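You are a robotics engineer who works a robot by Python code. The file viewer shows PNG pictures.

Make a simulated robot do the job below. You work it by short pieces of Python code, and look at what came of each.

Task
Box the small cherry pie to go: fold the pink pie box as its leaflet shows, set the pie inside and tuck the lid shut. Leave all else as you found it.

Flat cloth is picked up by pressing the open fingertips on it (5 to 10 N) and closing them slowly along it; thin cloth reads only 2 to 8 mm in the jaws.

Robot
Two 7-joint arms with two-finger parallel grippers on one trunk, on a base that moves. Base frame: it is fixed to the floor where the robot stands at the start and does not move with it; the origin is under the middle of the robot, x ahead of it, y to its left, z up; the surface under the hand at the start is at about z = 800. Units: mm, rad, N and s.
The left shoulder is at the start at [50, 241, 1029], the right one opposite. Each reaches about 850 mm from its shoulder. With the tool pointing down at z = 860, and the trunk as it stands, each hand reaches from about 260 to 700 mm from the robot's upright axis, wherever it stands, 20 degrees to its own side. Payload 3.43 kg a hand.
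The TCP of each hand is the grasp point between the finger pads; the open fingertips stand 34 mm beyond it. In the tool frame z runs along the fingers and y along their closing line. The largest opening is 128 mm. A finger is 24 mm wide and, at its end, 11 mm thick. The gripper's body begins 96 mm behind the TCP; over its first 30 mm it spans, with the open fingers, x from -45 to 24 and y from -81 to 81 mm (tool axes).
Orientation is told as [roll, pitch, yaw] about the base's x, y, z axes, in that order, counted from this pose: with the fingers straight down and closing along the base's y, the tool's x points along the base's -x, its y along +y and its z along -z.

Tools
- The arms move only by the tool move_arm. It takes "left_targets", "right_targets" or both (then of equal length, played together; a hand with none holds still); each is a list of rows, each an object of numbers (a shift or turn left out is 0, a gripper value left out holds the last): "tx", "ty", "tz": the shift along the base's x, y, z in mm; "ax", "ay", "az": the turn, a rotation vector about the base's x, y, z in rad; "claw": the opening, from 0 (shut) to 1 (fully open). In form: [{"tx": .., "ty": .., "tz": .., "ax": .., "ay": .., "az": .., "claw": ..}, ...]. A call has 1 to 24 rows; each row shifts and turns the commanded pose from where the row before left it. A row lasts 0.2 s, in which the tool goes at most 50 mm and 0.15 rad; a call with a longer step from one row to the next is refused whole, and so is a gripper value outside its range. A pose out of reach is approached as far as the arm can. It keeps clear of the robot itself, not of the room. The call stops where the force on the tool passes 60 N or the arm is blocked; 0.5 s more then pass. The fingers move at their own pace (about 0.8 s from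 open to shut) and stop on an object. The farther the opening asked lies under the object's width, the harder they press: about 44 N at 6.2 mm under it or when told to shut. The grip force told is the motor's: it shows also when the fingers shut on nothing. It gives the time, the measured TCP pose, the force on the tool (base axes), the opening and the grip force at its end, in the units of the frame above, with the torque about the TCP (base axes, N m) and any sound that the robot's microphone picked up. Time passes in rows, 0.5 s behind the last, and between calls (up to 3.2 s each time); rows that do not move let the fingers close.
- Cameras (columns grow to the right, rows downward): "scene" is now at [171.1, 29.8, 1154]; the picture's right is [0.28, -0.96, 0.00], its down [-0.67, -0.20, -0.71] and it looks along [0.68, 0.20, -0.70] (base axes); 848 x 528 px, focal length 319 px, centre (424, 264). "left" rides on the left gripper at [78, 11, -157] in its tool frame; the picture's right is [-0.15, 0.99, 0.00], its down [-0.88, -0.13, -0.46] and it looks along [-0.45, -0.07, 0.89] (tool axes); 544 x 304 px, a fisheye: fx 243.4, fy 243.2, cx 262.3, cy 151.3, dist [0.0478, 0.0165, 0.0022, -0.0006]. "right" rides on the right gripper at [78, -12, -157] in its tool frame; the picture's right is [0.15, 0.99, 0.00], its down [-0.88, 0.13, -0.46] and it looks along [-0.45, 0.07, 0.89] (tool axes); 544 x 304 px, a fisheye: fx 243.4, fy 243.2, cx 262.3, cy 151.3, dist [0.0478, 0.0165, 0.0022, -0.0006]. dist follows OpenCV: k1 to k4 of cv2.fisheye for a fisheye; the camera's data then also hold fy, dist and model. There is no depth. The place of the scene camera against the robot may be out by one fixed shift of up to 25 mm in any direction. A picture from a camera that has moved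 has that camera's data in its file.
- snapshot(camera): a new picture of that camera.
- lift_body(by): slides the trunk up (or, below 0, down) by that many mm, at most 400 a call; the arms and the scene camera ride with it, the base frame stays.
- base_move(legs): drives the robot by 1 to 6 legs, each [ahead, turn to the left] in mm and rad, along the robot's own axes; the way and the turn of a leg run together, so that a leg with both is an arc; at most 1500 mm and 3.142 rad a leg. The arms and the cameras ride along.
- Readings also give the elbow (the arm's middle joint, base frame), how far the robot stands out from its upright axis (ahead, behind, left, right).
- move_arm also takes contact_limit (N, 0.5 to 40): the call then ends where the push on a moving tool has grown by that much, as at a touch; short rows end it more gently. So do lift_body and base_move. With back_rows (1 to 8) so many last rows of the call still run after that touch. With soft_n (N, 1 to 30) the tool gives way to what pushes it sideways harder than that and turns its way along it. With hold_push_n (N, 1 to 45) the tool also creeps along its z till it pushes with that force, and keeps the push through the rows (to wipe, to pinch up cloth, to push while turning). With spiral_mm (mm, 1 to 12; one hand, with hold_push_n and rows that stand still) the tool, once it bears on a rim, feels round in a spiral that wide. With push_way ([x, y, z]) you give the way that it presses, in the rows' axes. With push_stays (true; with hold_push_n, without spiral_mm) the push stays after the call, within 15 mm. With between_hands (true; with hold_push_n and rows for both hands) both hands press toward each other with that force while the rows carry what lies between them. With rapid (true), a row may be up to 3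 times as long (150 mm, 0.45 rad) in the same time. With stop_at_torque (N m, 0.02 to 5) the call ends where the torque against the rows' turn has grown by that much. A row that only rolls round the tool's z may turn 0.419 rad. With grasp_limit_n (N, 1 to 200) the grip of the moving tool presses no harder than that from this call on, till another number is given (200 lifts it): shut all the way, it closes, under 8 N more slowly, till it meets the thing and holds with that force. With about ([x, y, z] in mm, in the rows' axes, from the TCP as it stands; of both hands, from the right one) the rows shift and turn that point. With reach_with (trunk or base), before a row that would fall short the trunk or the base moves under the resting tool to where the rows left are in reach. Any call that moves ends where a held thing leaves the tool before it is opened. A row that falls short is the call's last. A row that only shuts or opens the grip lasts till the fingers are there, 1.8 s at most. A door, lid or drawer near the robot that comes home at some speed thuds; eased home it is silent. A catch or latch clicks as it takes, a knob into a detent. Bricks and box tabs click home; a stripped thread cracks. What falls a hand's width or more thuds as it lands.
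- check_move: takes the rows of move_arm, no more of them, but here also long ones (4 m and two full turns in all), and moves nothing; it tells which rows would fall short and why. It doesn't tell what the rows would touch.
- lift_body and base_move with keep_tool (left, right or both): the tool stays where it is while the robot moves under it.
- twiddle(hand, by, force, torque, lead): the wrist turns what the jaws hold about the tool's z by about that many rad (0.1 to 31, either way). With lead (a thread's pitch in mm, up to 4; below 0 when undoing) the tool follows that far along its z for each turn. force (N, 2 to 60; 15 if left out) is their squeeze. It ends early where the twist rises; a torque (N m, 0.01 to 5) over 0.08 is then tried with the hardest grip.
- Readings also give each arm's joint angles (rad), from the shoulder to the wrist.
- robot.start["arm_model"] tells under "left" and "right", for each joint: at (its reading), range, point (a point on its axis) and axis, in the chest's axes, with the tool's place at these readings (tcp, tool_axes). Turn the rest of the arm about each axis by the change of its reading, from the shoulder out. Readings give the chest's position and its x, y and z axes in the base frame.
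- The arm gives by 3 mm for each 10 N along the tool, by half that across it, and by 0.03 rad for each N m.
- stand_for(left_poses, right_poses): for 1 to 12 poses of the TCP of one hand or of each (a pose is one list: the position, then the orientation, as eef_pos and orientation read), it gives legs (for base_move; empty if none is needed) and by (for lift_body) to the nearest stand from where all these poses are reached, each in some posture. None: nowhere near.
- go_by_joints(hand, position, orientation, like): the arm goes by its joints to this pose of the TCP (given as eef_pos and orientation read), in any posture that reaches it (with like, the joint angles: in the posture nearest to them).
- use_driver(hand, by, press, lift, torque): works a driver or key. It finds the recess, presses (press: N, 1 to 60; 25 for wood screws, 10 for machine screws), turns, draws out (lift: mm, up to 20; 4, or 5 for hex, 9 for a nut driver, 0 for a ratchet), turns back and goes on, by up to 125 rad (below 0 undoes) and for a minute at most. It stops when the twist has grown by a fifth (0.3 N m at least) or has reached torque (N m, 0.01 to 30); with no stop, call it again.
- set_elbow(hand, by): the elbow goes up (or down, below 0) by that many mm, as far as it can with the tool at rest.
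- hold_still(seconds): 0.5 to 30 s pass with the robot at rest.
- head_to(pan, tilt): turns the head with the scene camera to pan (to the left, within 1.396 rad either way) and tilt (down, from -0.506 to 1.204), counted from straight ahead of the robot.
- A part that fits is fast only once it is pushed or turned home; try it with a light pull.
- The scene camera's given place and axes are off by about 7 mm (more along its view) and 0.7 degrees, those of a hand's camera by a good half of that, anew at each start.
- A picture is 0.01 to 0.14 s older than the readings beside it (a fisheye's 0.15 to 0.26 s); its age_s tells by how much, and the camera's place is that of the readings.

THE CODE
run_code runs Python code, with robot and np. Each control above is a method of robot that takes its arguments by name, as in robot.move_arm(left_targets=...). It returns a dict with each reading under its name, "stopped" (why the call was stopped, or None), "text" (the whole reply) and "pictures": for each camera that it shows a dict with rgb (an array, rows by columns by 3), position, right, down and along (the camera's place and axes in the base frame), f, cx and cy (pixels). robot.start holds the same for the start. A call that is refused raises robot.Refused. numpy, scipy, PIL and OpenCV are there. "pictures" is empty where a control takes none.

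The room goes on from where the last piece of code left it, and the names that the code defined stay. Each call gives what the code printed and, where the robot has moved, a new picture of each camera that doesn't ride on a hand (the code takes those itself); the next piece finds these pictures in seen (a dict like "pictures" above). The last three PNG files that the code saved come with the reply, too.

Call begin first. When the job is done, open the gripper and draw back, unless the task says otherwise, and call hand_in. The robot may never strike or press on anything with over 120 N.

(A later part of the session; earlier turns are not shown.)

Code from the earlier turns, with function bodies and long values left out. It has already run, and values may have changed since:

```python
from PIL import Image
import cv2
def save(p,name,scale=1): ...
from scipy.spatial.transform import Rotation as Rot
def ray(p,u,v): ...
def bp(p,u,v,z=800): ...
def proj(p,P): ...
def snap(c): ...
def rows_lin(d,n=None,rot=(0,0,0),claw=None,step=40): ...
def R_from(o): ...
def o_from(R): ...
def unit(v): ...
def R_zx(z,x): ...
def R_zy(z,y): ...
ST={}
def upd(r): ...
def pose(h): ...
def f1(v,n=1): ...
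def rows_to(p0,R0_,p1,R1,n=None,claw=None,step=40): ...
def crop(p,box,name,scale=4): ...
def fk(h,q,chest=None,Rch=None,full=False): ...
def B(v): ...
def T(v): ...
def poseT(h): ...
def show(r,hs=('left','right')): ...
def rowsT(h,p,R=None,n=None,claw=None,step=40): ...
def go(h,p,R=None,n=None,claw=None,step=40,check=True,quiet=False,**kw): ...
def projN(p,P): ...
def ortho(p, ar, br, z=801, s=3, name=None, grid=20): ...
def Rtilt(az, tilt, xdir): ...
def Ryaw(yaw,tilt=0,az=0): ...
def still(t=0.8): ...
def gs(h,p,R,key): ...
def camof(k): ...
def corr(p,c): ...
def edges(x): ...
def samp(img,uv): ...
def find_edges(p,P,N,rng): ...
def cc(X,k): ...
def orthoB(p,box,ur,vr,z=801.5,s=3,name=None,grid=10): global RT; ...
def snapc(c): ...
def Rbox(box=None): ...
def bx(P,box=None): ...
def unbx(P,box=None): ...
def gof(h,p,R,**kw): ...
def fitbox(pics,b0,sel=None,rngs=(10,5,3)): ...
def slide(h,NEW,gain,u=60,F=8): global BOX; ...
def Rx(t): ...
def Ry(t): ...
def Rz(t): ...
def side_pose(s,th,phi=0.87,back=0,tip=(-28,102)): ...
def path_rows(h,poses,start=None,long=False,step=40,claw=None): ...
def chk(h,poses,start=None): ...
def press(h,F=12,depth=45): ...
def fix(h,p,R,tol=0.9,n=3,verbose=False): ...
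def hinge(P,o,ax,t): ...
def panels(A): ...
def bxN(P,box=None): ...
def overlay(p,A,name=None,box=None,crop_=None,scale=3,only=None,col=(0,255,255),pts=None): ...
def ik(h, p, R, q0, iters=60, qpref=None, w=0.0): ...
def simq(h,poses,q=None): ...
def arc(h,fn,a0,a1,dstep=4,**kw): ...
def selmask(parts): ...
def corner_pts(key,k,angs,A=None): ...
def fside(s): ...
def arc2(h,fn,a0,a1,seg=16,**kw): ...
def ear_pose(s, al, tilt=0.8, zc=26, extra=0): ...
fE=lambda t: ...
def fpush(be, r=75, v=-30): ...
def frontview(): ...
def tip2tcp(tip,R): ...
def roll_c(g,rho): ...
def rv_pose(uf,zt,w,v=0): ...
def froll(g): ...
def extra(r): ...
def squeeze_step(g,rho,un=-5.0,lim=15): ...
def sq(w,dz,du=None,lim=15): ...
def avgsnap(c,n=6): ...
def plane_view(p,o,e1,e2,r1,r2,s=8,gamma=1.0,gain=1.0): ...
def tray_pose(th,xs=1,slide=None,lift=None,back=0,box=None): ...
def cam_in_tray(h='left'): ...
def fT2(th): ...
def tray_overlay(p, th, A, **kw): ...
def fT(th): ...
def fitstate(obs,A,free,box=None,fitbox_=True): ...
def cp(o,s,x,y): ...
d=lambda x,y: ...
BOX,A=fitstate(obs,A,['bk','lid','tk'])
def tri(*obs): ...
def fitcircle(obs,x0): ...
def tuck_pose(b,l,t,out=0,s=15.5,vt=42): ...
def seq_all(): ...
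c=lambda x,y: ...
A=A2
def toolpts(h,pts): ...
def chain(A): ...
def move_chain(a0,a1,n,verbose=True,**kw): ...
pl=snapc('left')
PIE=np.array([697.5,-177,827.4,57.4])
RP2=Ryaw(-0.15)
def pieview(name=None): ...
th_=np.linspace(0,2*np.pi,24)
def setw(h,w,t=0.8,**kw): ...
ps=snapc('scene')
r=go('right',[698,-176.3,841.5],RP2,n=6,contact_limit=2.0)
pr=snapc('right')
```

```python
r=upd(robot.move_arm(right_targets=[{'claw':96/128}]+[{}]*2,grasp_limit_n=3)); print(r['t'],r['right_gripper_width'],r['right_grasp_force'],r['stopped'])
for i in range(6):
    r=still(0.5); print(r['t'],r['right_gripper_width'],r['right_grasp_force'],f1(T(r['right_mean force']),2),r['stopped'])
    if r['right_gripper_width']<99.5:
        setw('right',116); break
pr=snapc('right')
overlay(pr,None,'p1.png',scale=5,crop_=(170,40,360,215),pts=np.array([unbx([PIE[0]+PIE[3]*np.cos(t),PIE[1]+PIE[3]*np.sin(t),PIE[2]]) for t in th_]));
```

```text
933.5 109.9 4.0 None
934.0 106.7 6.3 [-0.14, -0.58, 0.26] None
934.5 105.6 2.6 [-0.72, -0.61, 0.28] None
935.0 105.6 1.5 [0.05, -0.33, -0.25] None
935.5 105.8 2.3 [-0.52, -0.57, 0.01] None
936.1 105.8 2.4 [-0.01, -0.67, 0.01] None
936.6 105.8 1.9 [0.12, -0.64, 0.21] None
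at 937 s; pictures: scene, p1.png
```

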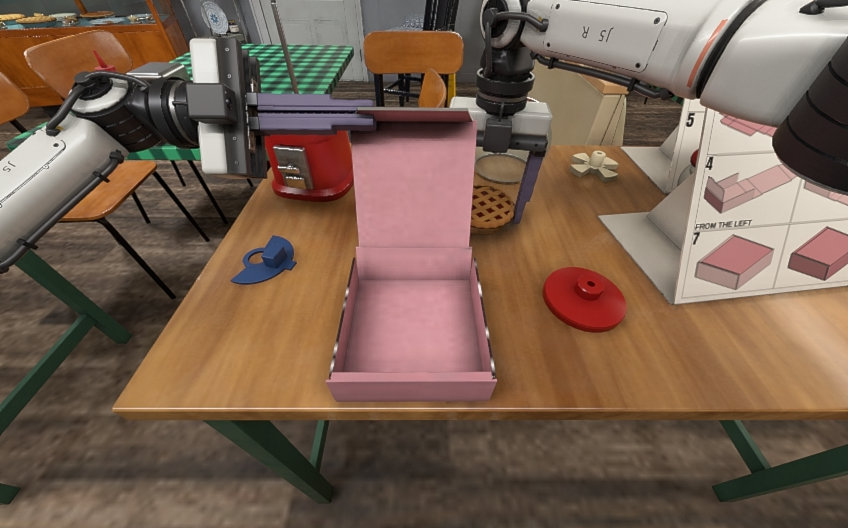

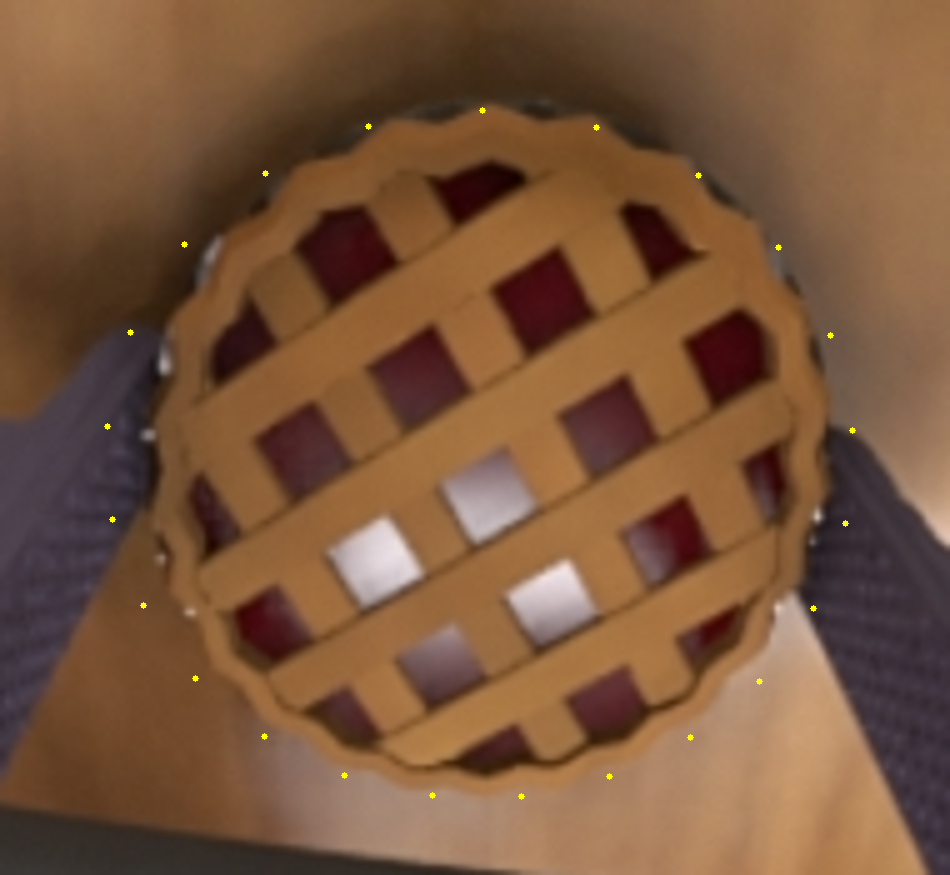

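```python
r=upd(robot.move_arm(right_targets=rows_lin([0,0,8],8))); show(r,['right'])
for i in range(4):
    r=still(1.0); print(r['t'],r['right_gripper_width'],r['right_grasp_force'],f1(T(r['right_mean force']),2),r['stopped'])
pr=snapc('right')
overlay(pr,None,'p1.png',scale=5,crop_=(170,40,360,215),pts=np.array([unbx([PIE[0]+PIE[3]*np.cos(t),PIE[1]+PIE[3]*np.sin(t),PIE[2]]) for t in th_]));
ps=snapc('scene'); 
Image.fromarray(ps['rgb']).crop((440,150,560,260)).resize((960,880),Image.BICUBIC).save('s1.png')
```

```text
t=938.5 stopped=None chest z 1027.1
 right T-pos [697.7, -176.4, 847.9] z[0.0, 0.0, -1.0] y[-0.15, -0.99, -0.0] F [0.1, -0.9, -2.9] Tq [0.04, 0.01, -0.04] w 105.8 g 2.1
    q [1.742, 0.187, -1.74, 0.845, -1.353, 1.576, 0.796] elbow [444.0, -343.0, 1076.0]
939.5 105.9 1.9 [0.16, 0.05, -2.42] None
940.5 105.8 2.1 [0.18, -0.14, -2.51] None
941.5 105.5 1.8 [-0.01, -0.06, -1.71] None
942.5 101.9 3.6 [-0.04, -0.25, -0.16] None
at 943 s; pictures: scene, p1.png, s1.png
```

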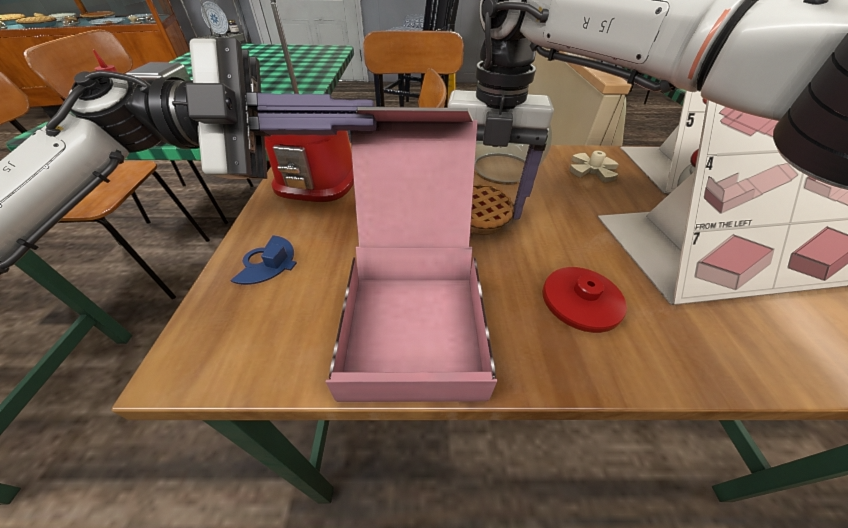

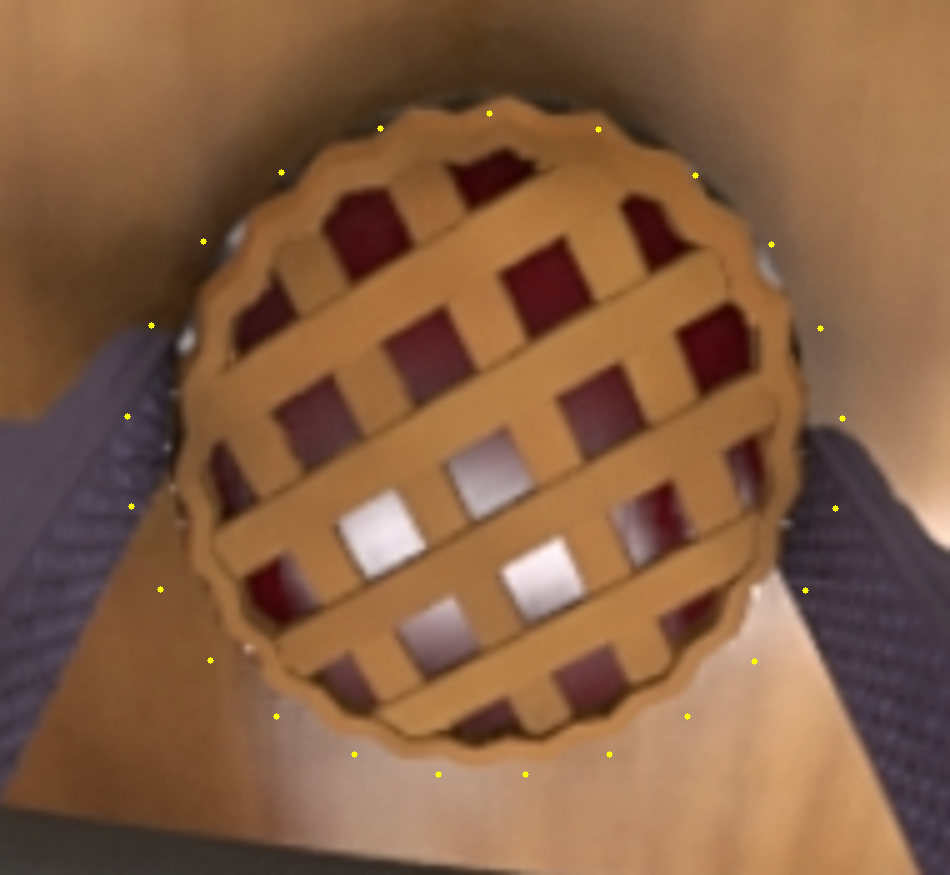

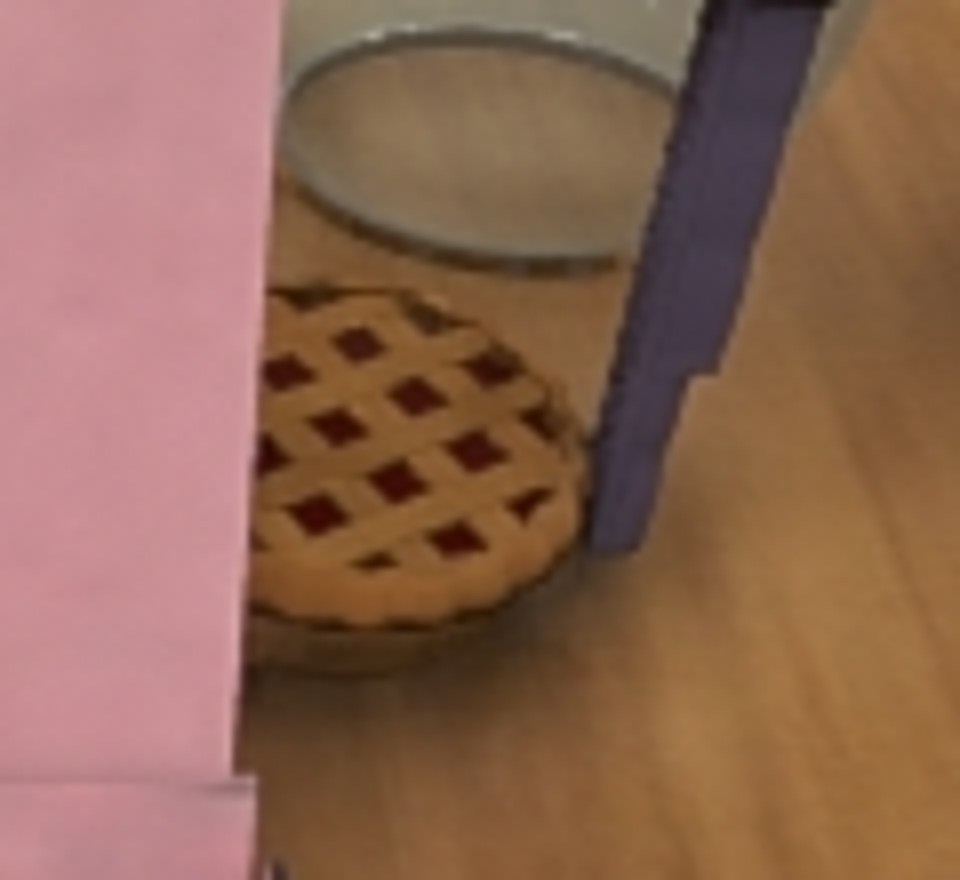

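```python
print(ST['right_gripper_width'])
r=setw('right',122,t=1.0)
r=go('right',[698,-177.5,840.5],RP2,n=6,contact_limit=2.0)
still(4.0)
pr=snapc('right')
overlay(pr,None,'p1.png',scale=5,crop_=(170,40,360,215),pts=np.array([unbx([PIE[0]+PIE[3]*np.cos(t),PIE[1]+PIE[3]*np.sin(t),PIE[2]]) for t in th_]));
ps=snapc('scene')
A.update(bk=65,lid=6,tk=72)
overlay(ps,A,'s1.png',scale=4,crop_=(310,220,520,420));
Image.fromarray(ps['rgb']).crop((310,220,520,420)).resize((840,800),Image.BICUBIC).save('s0.png')
print({k:f1(v) for k,v in panels(A).items()})
```

```text
101.9
ask 122 w 121.6 g 0.1 F [-0.19, 0.09, 0.04] None
t=946.3 stopped=None chest z 1027.1
 right T-pos [698.9, -180.2, 839.5] z[0.0, 0.01, -1.0] y[-0.15, -0.99, -0.01] F [0.0, 0.4, 0.3] Tq [0.01, -0.01, 0.01] w 121.6 g 0.1
    q [1.728, 0.188, -1.744, 0.841, -1.358, 1.562, 0.791] elbow [445.0, -344.0, 1072.0]
Traceback (most recent call last):
  File "code102", line 11, in <module>
    print({k:f1(v) for k,v in panels(A).items()})
             ~~^^^
  File "code4", line 14, in f1
    def f1(v,n=1): return [round(float(x),n) for x in v]
                                 ~~~~~^^^
TypeError: only length-1 arrays can be converted to Python scalars
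at 950 s; pictures: scene, p1.png, s1.png, s0.png
```

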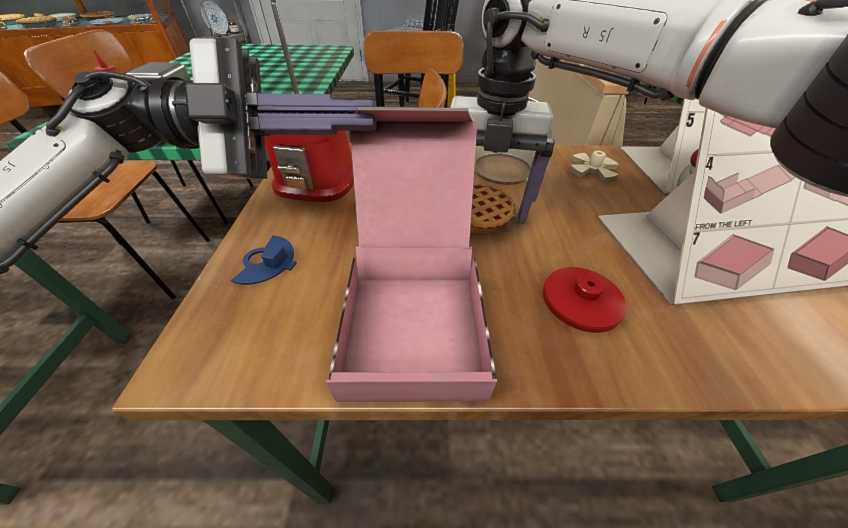

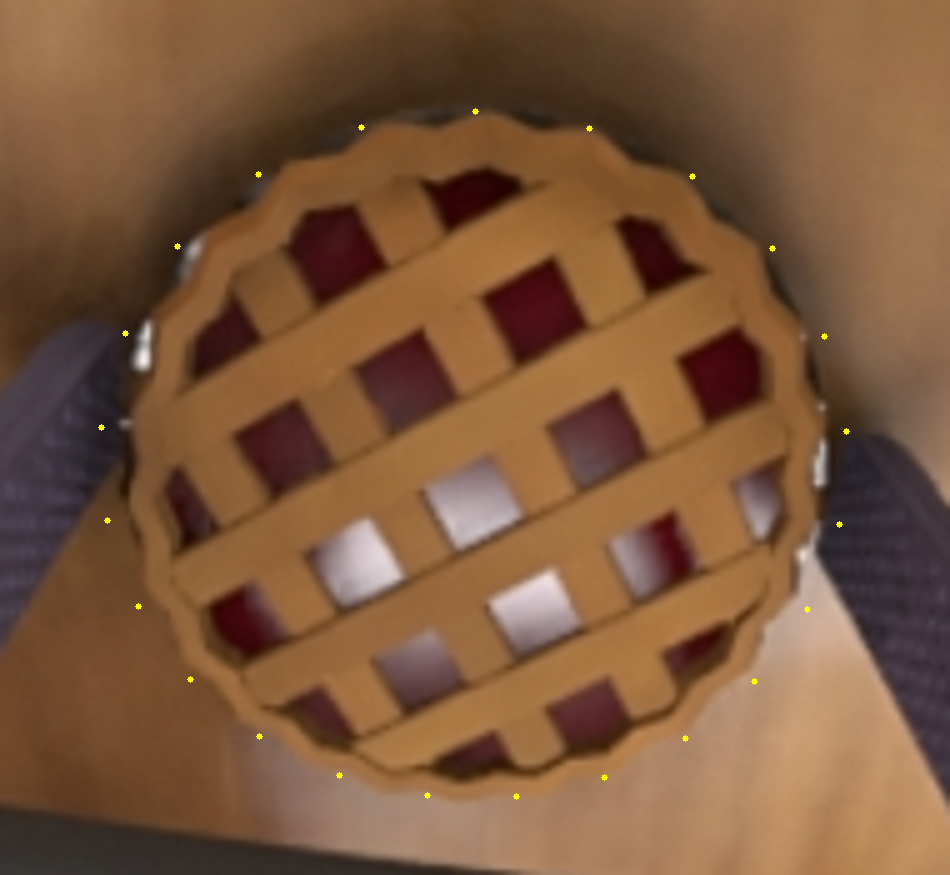

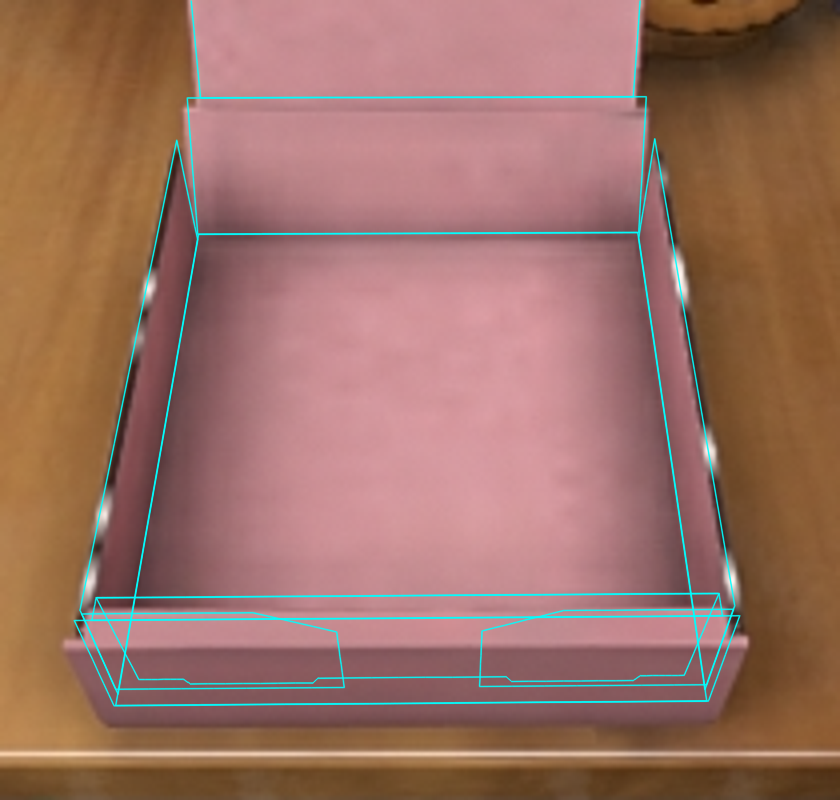

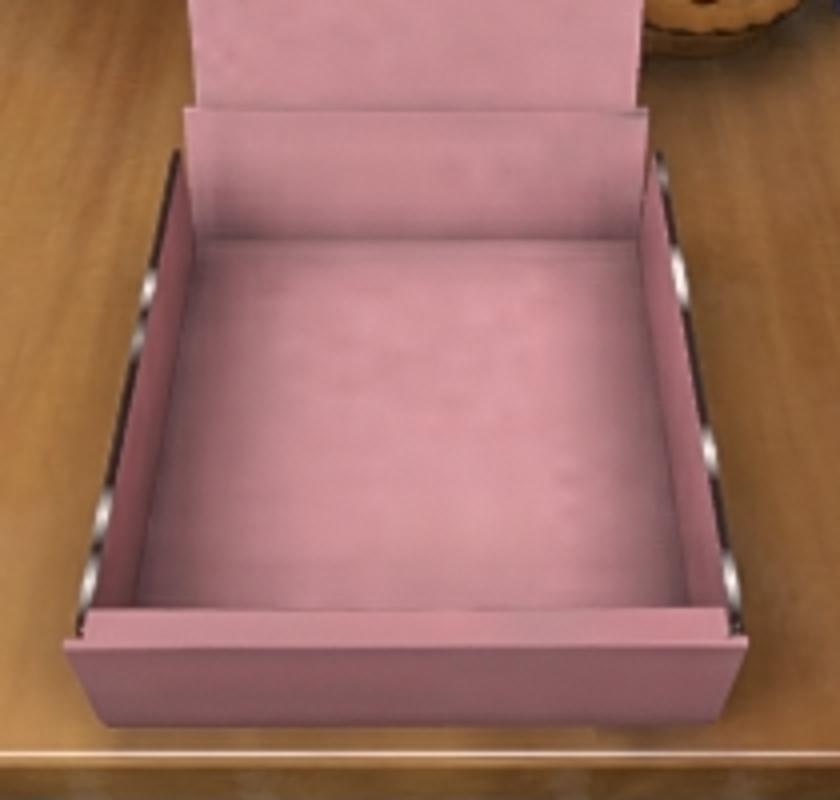

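```python
P=panels(A)
for k in ['f','s1','s2','bk','lid','tk','sl']: print(k,np.round(P[k],1).tolist())
still(30); still(30)
pr=snapc('right')
overlay(pr,None,'p1.png',scale=5,crop_=(170,40,360,215),pts=np.array([unbx([PIE[0]+PIE[3]*np.cos(t),PIE[1]+PIE[3]*np.sin(t),PIE[2]]) for t in th_]));
pl=snapc('left'); overlay(pl,A,'l.png',scale=2);
```

```text
f [[-3.0, 77.0, 1.0], [-3.0, 77.0, 50.0], [-3.0, -77.0, 50.0], [-3.0, -77.0, 1.0]]
Traceback (most recent call last):
  File "code103", line 2, in <module>
    for k in ['f','s1','s2','bk','lid','tk','sl']: print(k,np.round(P[k],1).tolist())
                                                                    ~^^^
KeyError: 's1'
at 950 s; pictures: none, as the robot has not moved
```

```python
for k in P: print(k,np.round(P[k],1).tolist())
still(30); still(30)
pr=snapc('right')
overlay(pr,None,'p1.png',scale=5,crop_=(170,40,360,215),pts=np.array([unbx([PIE[0]+PIE[3]*np.cos(t),PIE[1]+PIE[3]*np.sin(t),PIE[2]]) for t in th_]));
pl=snapc('left'); overlay(pl,A,'l.png',scale=2);
```

```text
base [[-3.0, 76.5, 1.0], [160.0, 76.5, 1.0], [160.0, -76.5, 1.0], [-3.0, -76.5, 1.0]]
sl [[0.0, 76.5, 1.0], [157.5, 76.5, 1.0], [157.5, 76.5, 48.9], [0.0, 76.5, 48.9]]
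el [[0.0, 76.5, 4.0], [-0.0, 17.5, 4.0], [-0.0, 17.5, 36.5], [-0.0, 36.5, 47.0], [0.0, 76.5, 47.0]]
sr [[0.0, -76.5, 1.0], [157.5, -76.5, 1.0], [157.5, -76.5, 48.9], [0.0, -76.5, 48.9]]
er [[0.0, -76.5, 4.0], [-0.0, -17.5, 4.0], [-0.0, -17.5, 36.5], [-0.0, -36.5, 47.0], [0.0, -76.5, 47.0]]
f [[-3.0, 77.0, 1.0], [-3.0, 77.0, 50.0], [-3.0, -77.0, 50.0], [-3.0, -77.0, 1.0]]
sp [[-3.0, 73.0, 50.0], [2.5, 73.0, 50.0], [2.5, -73.0, 50.0], [-3.0, -73.0, 50.0]]
in [[2.5, 73.0, 50.0], [2.5, 71.0, 4.0], [2.5, 59.5, 4.0], [2.5, 58.0, 1.0], [2.5, 26.0, 1.0], [2.5, 24.5, 4.0], [2.5, -24.5, 4.0], [2.5, -26.0, 1.0], [2.5, -58.0, 1.0], [2.5, -59.5, 4.0], [2.5, -71.0, 4.0], [2.5, -73.0, 50.0]]
bk [[160.0, 76.8, 1.0], [180.9, 76.8, 45.9], [180.9, -76.8, 45.9], [160.0, -76.8, 1.0]]
lid [[180.9, 72.4, 45.9], [231.4, 72.4, 192.4], [231.4, -72.4, 192.4], [180.9, -72.4, 45.9]]
tk [[231.4, 68.0, 192.4], [199.0, 56.0, 216.8], [199.0, -56.0, 216.8], [231.4, -68.0, 192.4]]
at 1010 s; pictures: scene, p1.png, l.png
```

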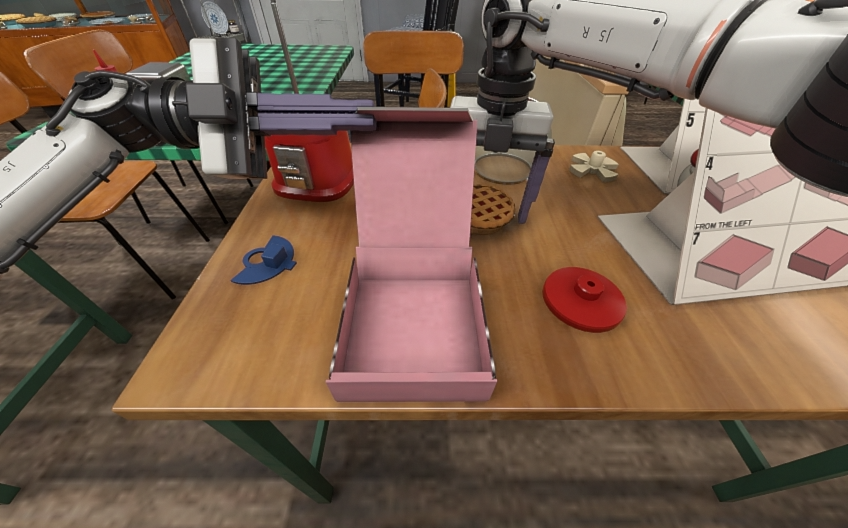

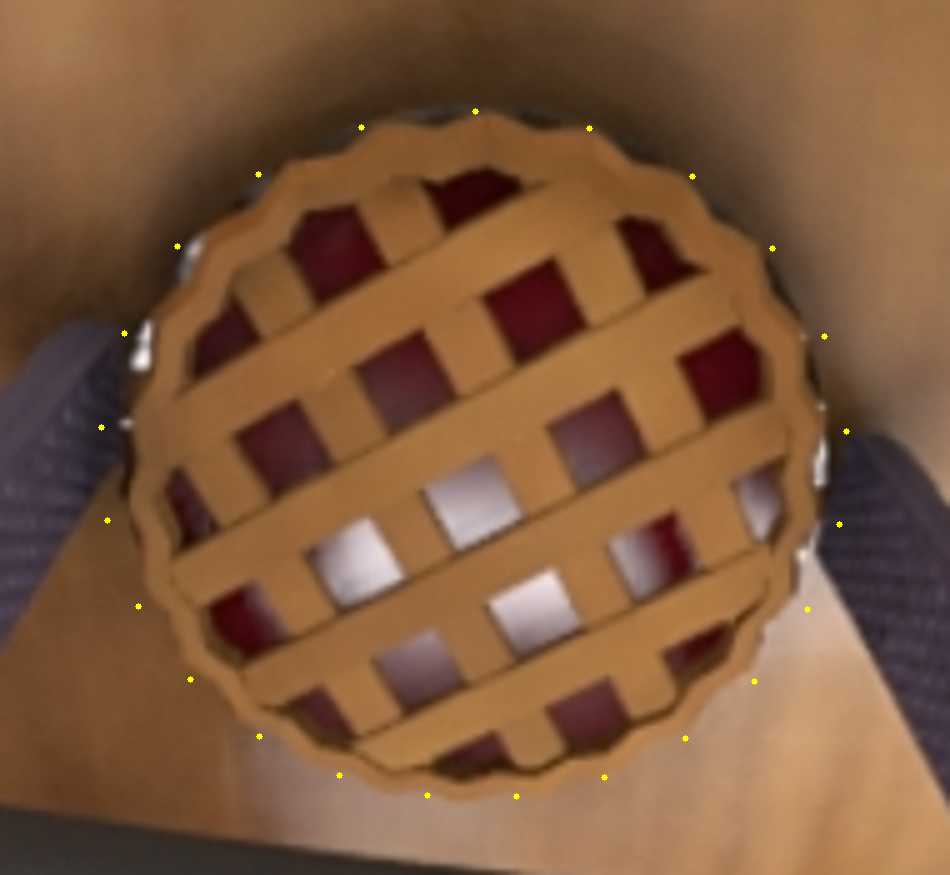

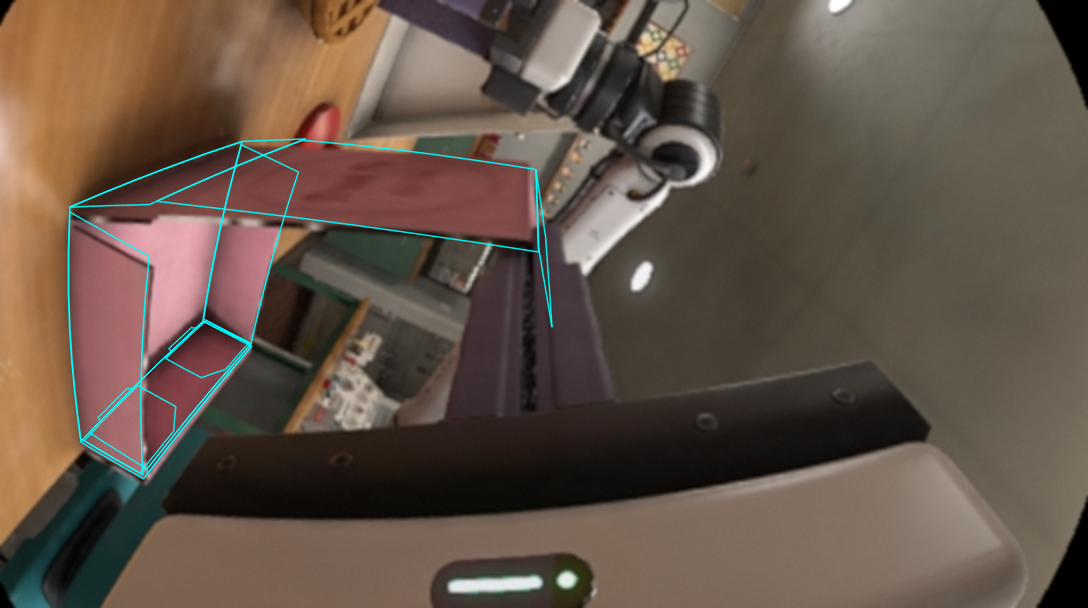

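```python
ps=snapc('scene')
o=(310,220)
obs=[(ps,(-3.5,77,50.5),0,cp(o,4,65,641)),(ps,(-3.5,-77,50.5),0,cp(o,4,748,637)),
     (ps,(-4,77,0.5),0,cp(o,4,105,726)),(ps,(-4,-77,0.5),0,cp(o,4,717,723)),
     (ps,'sl',2,cp(o,4,176,150)),(ps,'sr',2,cp(o,4,659,152)),
     (ps,'bk',1,cp(o,4,184,108)),(ps,'bk',2,cp(o,4,648,108)),
     (pl,'sl',2,(150/2,266/2)),(pl,'sl',3,(144/2,480/2))]
b_,A_=fitstate(obs,A,['bk'])
BOXn=b_
overlay(ps,A_,'s1.png',box=b_,scale=3,crop_=(300,90,540,420));
```

```text
box [394.682, -70.966, 0.011] {'bk': 66.3} res [1.1, 1.0, 1.5, 1.4, 0.2, 0.7, 0.4, 0.4, 1.0, 1.1]
at 1010 s; pictures: s1.png
```

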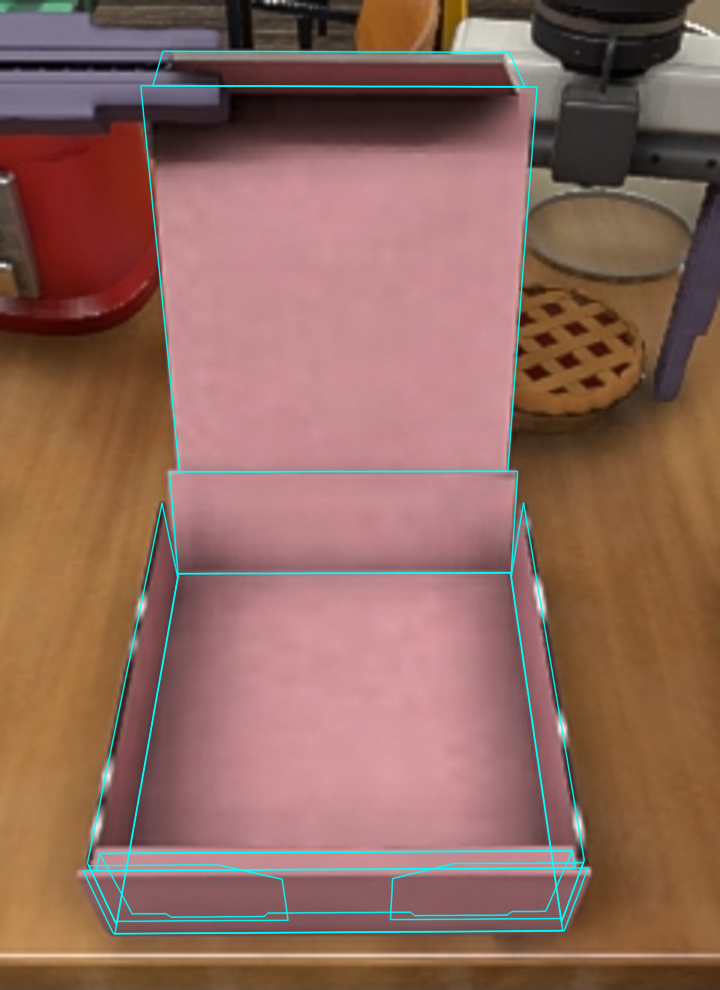

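```python
BOXold=list(BOX); BOX[:]=BOXn if isinstance(BOX,np.ndarray) else list(BOXn); print(BOX)
RP=Ryaw(-np.pi/4)
pc=bx([86,0,0]); print('centre',pc)
ZC=906
path=[([698,-182,ZC],RP2),([688,-252,ZC],Ryaw(-0.3)),([590,-255,ZC],Ryaw(-0.6)),([495,-250,ZC],RP),([pc[0],-205,ZC],RP),([pc[0],pc[1],ZC],RP),([pc[0],pc[1],840],RP)]
ok=chk('right',path)
if ok:
    r=upd(robot.move_arm(right_targets=[{'claw':116/128}]+[{}]*2))
    r=upd(robot.move_arm(right_targets=[{'claw':86/128}]+[{}]*2,grasp_limit_n=5)); print(r['t'],r['right_gripper_width'],r['right_grasp_force'],r['stopped'])
    good=True
    for i in range(4):
        r=still(0.5); print(r['t'],r['right_gripper_width'],r['right_grasp_force'],f1(T(r['right_mean force']),2),r['stopped'])
        if r['right_gripper_width']<94:
            setw('right',118); good=False; break
    if good:
        r=upd(robot.move_arm(right_targets=rows_lin([0,0,10],6))); show(r,['right'])
        still(0.5); pa=snapc('right')
        for i in range(6):
            r=still(1.0); print(r['t'],r['right_gripper_width'],r['right_grasp_force'],f1(T(r['right_mean force']),2),r['stopped'])
        pb=snapc('right')
        im=np.hstack([pa['rgb'][30:215,170:360],pb['rgb'][30:215,170:360]]); Image.fromarray(im).resize((380*3,185*3),Image.BICUBIC).save('p1.png')
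        g=lambda p:cv2.cvtColor(p['rgb'][80:180,220:310],cv2.COLOR_RGB2GRAY).astype(np.float32)
        print('shift',cv2.phaseCorrelate(g(pa),g(pb)))
```

```text
[394.7 -71.    0. ]
centre [480.7 -70.  800. ]
every row is in reach
1013.2 108.7 3.3 None
1013.7 105.0 3.2 [-0.02, -0.12, 0.21] None
1014.2 101.7 5.4 [-0.14, -0.8, 0.19] None
1014.7 101.4 2.9 [0.09, -0.71, 0.15] None
1015.2 98.2 4.0 [-0.4, -0.76, 0.71] None
t=1016.6 stopped=None chest z 1027.1
 right T-pos [699.2, -177.5, 849.2] z[0.0, 0.0, -1.0] y[-0.15, -0.99, -0.0] F [0.1, -0.1, -1.9] Tq [0.0, 0.03, 0.03] w 97.5 g 3.4
    q [1.742, 0.182, -1.738, 0.831, -1.353, 1.581, 0.787] elbow [448.0, -340.0, 1076.0]
1018.1 97.5 4.1 [0.21, -0.05, -2.2] None
1019.1 97.5 4.2 [0.22, -0.26, -2.4] None
1020.1 97.5 4.0 [0.02, -0.33, -2.23] None
1021.1 97.6 4.3 [0.07, -0.26, -2.46] None
1022.1 97.6 4.2 [-0.08, -0.04, -2.31] None
1023.1 97.5 3.8 [0.05, 0.27, -2.55] None
shift ((0.05491857294497038, -0.07431117116165353), 0.9765988082885743)
at 1023 s; pictures: scene, p1.png
```

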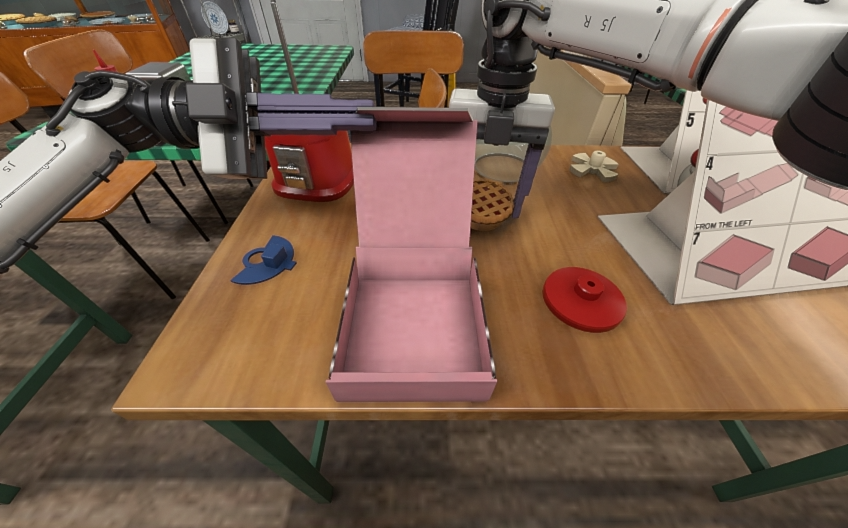

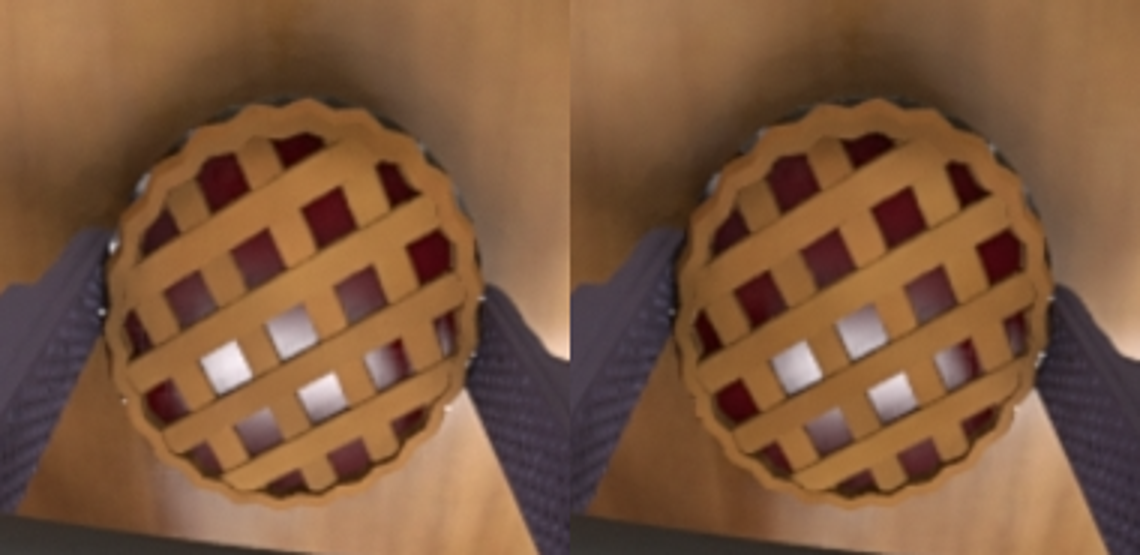

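```python
from scipy.spatial.transform import Slerp
def smooth_path(h,way,n):
    p0,R0=poseT(h); Ps=np.array([p0]+[np.array(w[0],float) for w in way]); Rs=Rot.from_matrix(np.array([R0]+[w[1] for w in way]))
    s=np.concatenate([[0],np.cumsum(np.linalg.norm(np.diff(Ps,axis=0),axis=1))]); sl=Slerp(s,Rs)
    u=np.linspace(0,1,n+1)[1:]; u=0.5*u+0.5*(1-np.cos(np.pi*u))/2
    out=[]
    for x in np.clip(u*s[-1],0,s[-1]): out.append((np.array([np.interp(x,s,Ps[:,i]) for i in range(3)]),sl(x).as_matrix()))
    return path_rows(h,out)
def st(r): print(r['t'],r['stopped'],f1(poseT('right')[0]),r['right_gripper_width'],r['right_grasp_force'],f1(T(r['right_ft_force'])),f1(T(r['left_ft_force'])),extra(r))
r=upd(robot.move_arm(right_targets=smooth_path('right',path[:1],7))); st(r)
if not r['stopped']:
    r=upd(robot.move_arm(right_targets=smooth_path('right',path[1:4],22))); st(r)
if not r['stopped']:
    r=upd(robot.move_arm(right_targets=smooth_path('right',path[4:6],15))); st(r)
r=still(0.6); print(T(r['right_mean force']))
pr=snapc('right'); A=A_
overlay(pr,A,'r.png',scale=2);
pl=snapc('left'); save(pl,'l.png') if False else Image.fromarray(pl['rgb']).resize((1088,608),Image.BICUBIC).save('l.png')
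```

```text
1025.3 None [696.6, -183.2, 906.4] 97.6 4.3 [0.7, -0.2, -1.8] [-0.5, 0.6, 0.8] []
1030.0 None [497.5, -248.7, 907.6] 97.6 3.9 [-0.1, -0.1, -2.9] [0.3, 0.5, -0.8] []
1033.4 None [478.4, -70.5, 902.7] 97.6 3.7 [0.8, 0.0, -2.1] [0.1, 0.5, -1.3] []
[-0.3 -0.1 -2.3]
at 1034 s; pictures: scene, r.png, l.png
```

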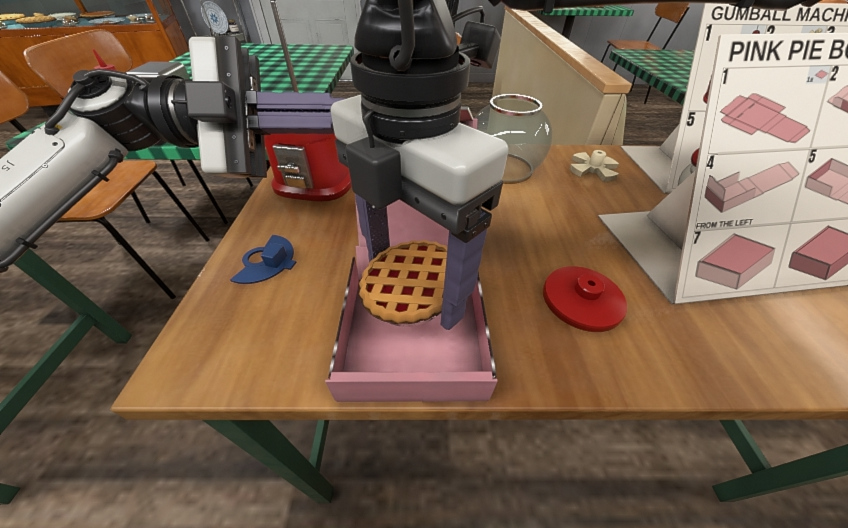

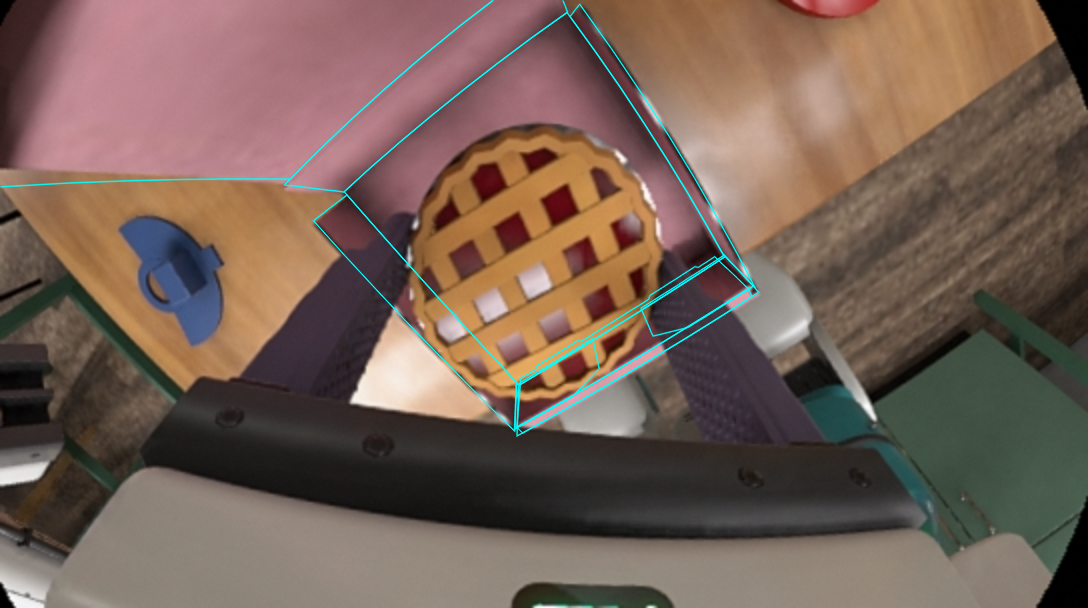

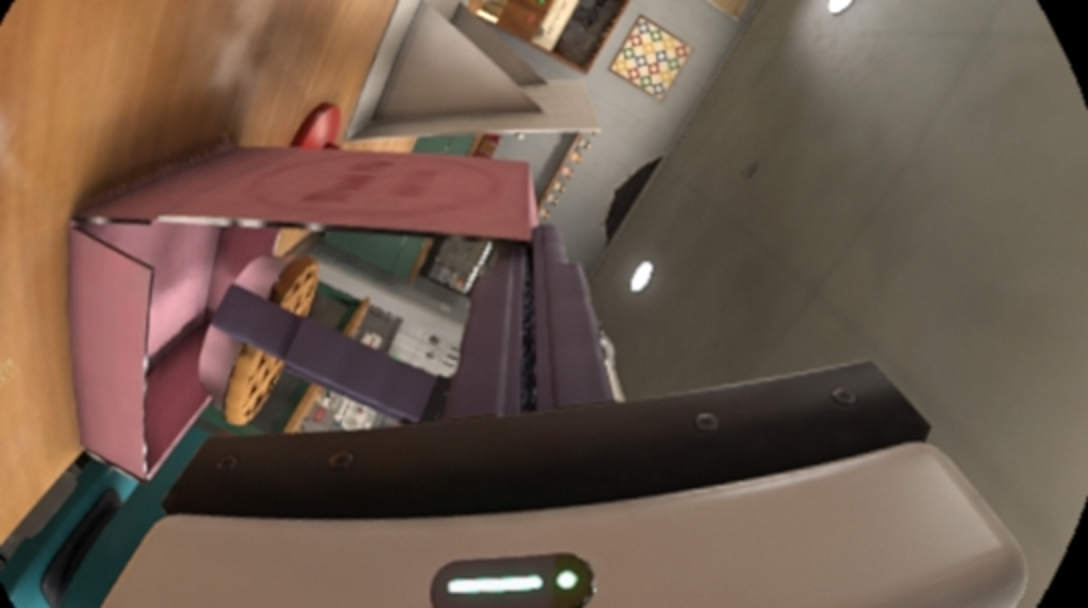

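```python
r=go('right',[pc[0],pc[1],880],RP,n=5,quiet=True); st(r)
r=go('right',[pc[0],pc[1],850],RP,n=8,quiet=True,contact_limit=3); st(r)
if not r['stopped']:
    r=upd(robot.move_arm(right_targets=rows_lin([0,0,-11],11),contact_limit=2.0)); st(r)
r=still(1.0); print(T(r['right_mean force'])); st(r)
pr=snapc('right')
overlay(pr,A,'r.png',scale=2);
```

```text
1035.2 None [483.5, -70.3, 880.6] 97.6 3.7 [-0.5, -0.5, -1.8] [-0.1, 0.4, 0.4] []
1037.2 None [480.0, -70.1, 853.2] 97.6 4.0 [0.6, 0.1, -2.0] [0.8, 0.2, -0.4] []
1039.9 stopped in row 11 (right hand): the force on the tool changed by as much as was asked; the commanded pose now lies on the row's line, as far along as the tool got [478.8, -68.8, 844.2] 97.6 4.2 [0.1, 0.3, -2.8] [-0.3, 0.8, 0.3] ["stopped in row 11 (right hand): the force on the tool changed by as much as was asked; the commanded pose now lies on the row's line, as far along as the tool got"]
[-0.  -0.  -2.2]
1040.9 None [478.8, -68.7, 844.3] 97.6 4.2 [0.5, 0.1, -1.4] [1.5, -0.7, 0.4] []
at 1041 s; pictures: scene, r.png
```

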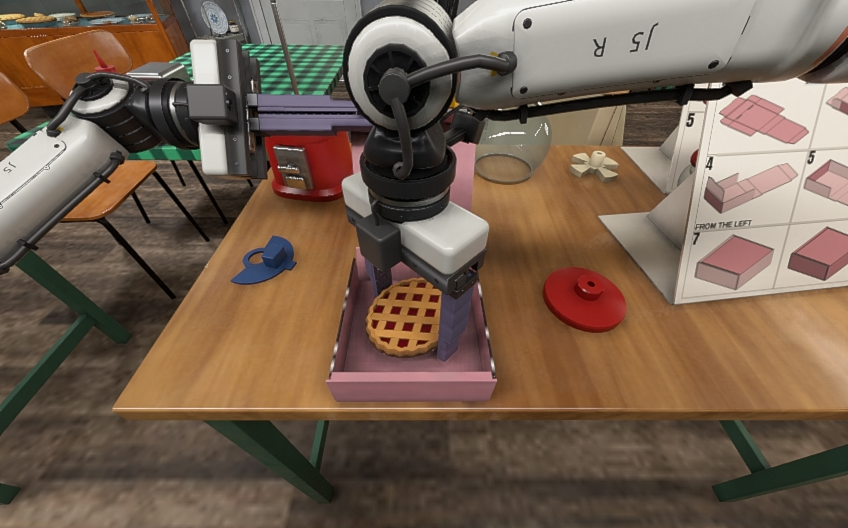

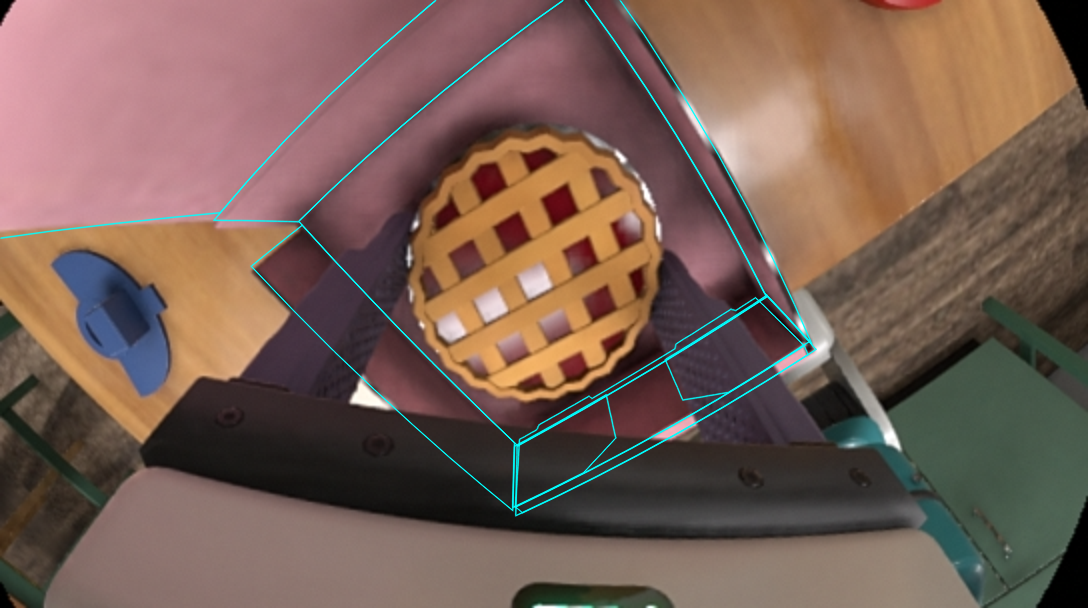

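```python
for i in range(6):
    r=upd(robot.move_arm(right_targets=rows_lin(B([0.8 if i<2 else 0,-0.4 if i<2 else 0,-1.2]),1)+[{}]*4)); 
    f=T(r['right_mean force']); print(f1(poseT('right')[0]),f1(f,2),r['right_gripper_width'],r['stopped'])
    if f[2]>-0.4 or poseT('right')[0][2]<839: break
pr=snapc('right')
overlay(pr,A,'r.png',scale=2);
```

```text
[479.9, -71.2, 844.0] [-0.29, 0.02, -0.66] 97.6 None
[481.0, -69.8, 844.7] [-0.34, 0.51, -0.24] 97.6 None
at 1043 s; pictures: scene, r.png
```

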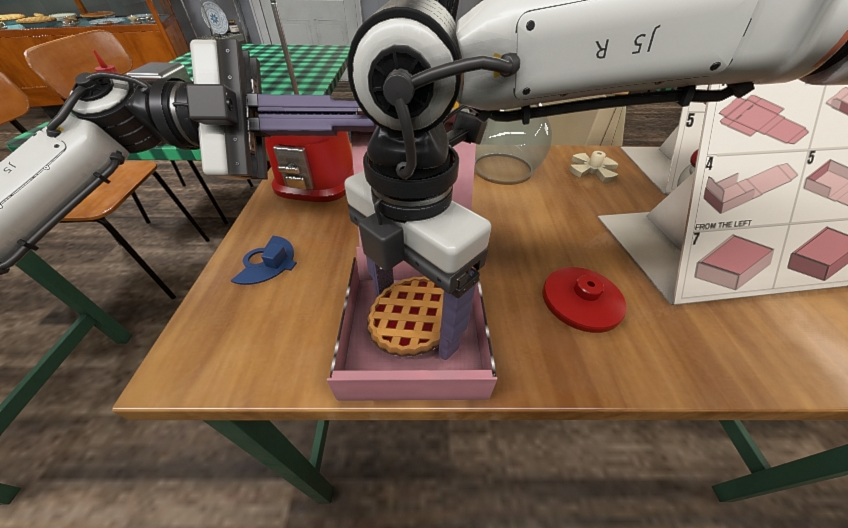

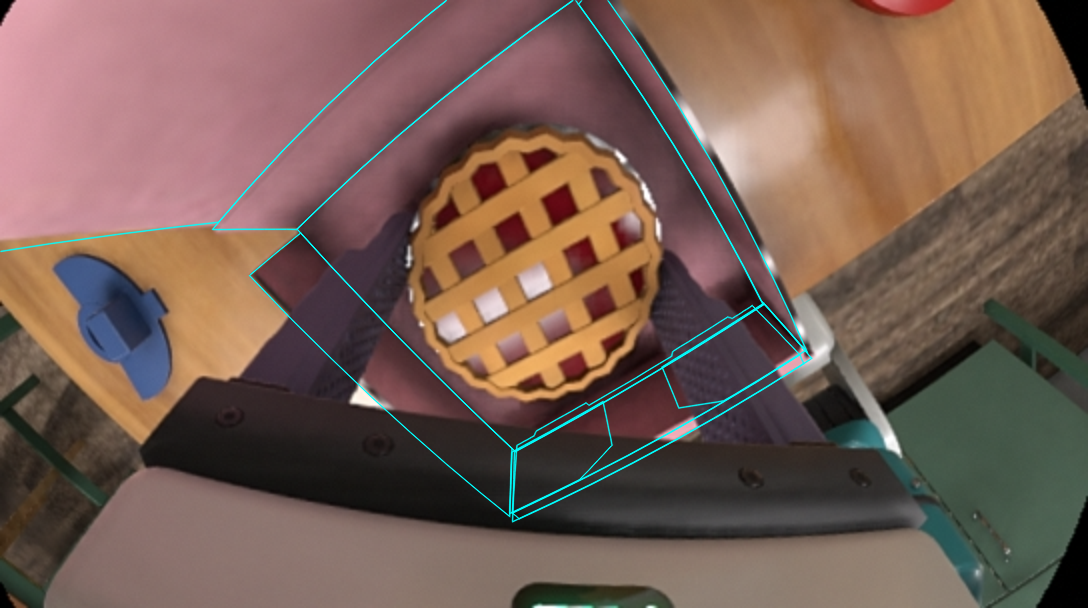

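```python
for L in [3,1.8,1]:
    r=upd(robot.move_arm(right_targets=[{}]*6,grasp_limit_n=L)); print(L,r['right_gripper_width'],r['right_grasp_force'],r['stopped'])
r=setw('right',123,t=1.0)
p0,_=poseT('right')
r=go('right',[p0[0],p0[1],900],RP,n=12,quiet=True,contact_limit=3); st(r)
still(1.0)
pr=snapc('right')
overlay(pr,A,'r.png',scale=2);
Image.fromarray(pr['rgb'][20:205,170:360]).resize((950,925),Image.BICUBIC).save('p1.png')
```

```text
3 97.6 4.5 None
1.8 97.6 4.3 None
1 97.6 4.1 None
ask 123 w 122.7 g 0.0 F [-0.02, 0.21, 0.02] None
1051.9 None [480.0, -69.7, 900.1] 122.7 0.0 [0.1, 0.6, -0.1] [0.0, -0.5, 0.3] []
at 1053 s; pictures: scene, r.png, p1.png
```

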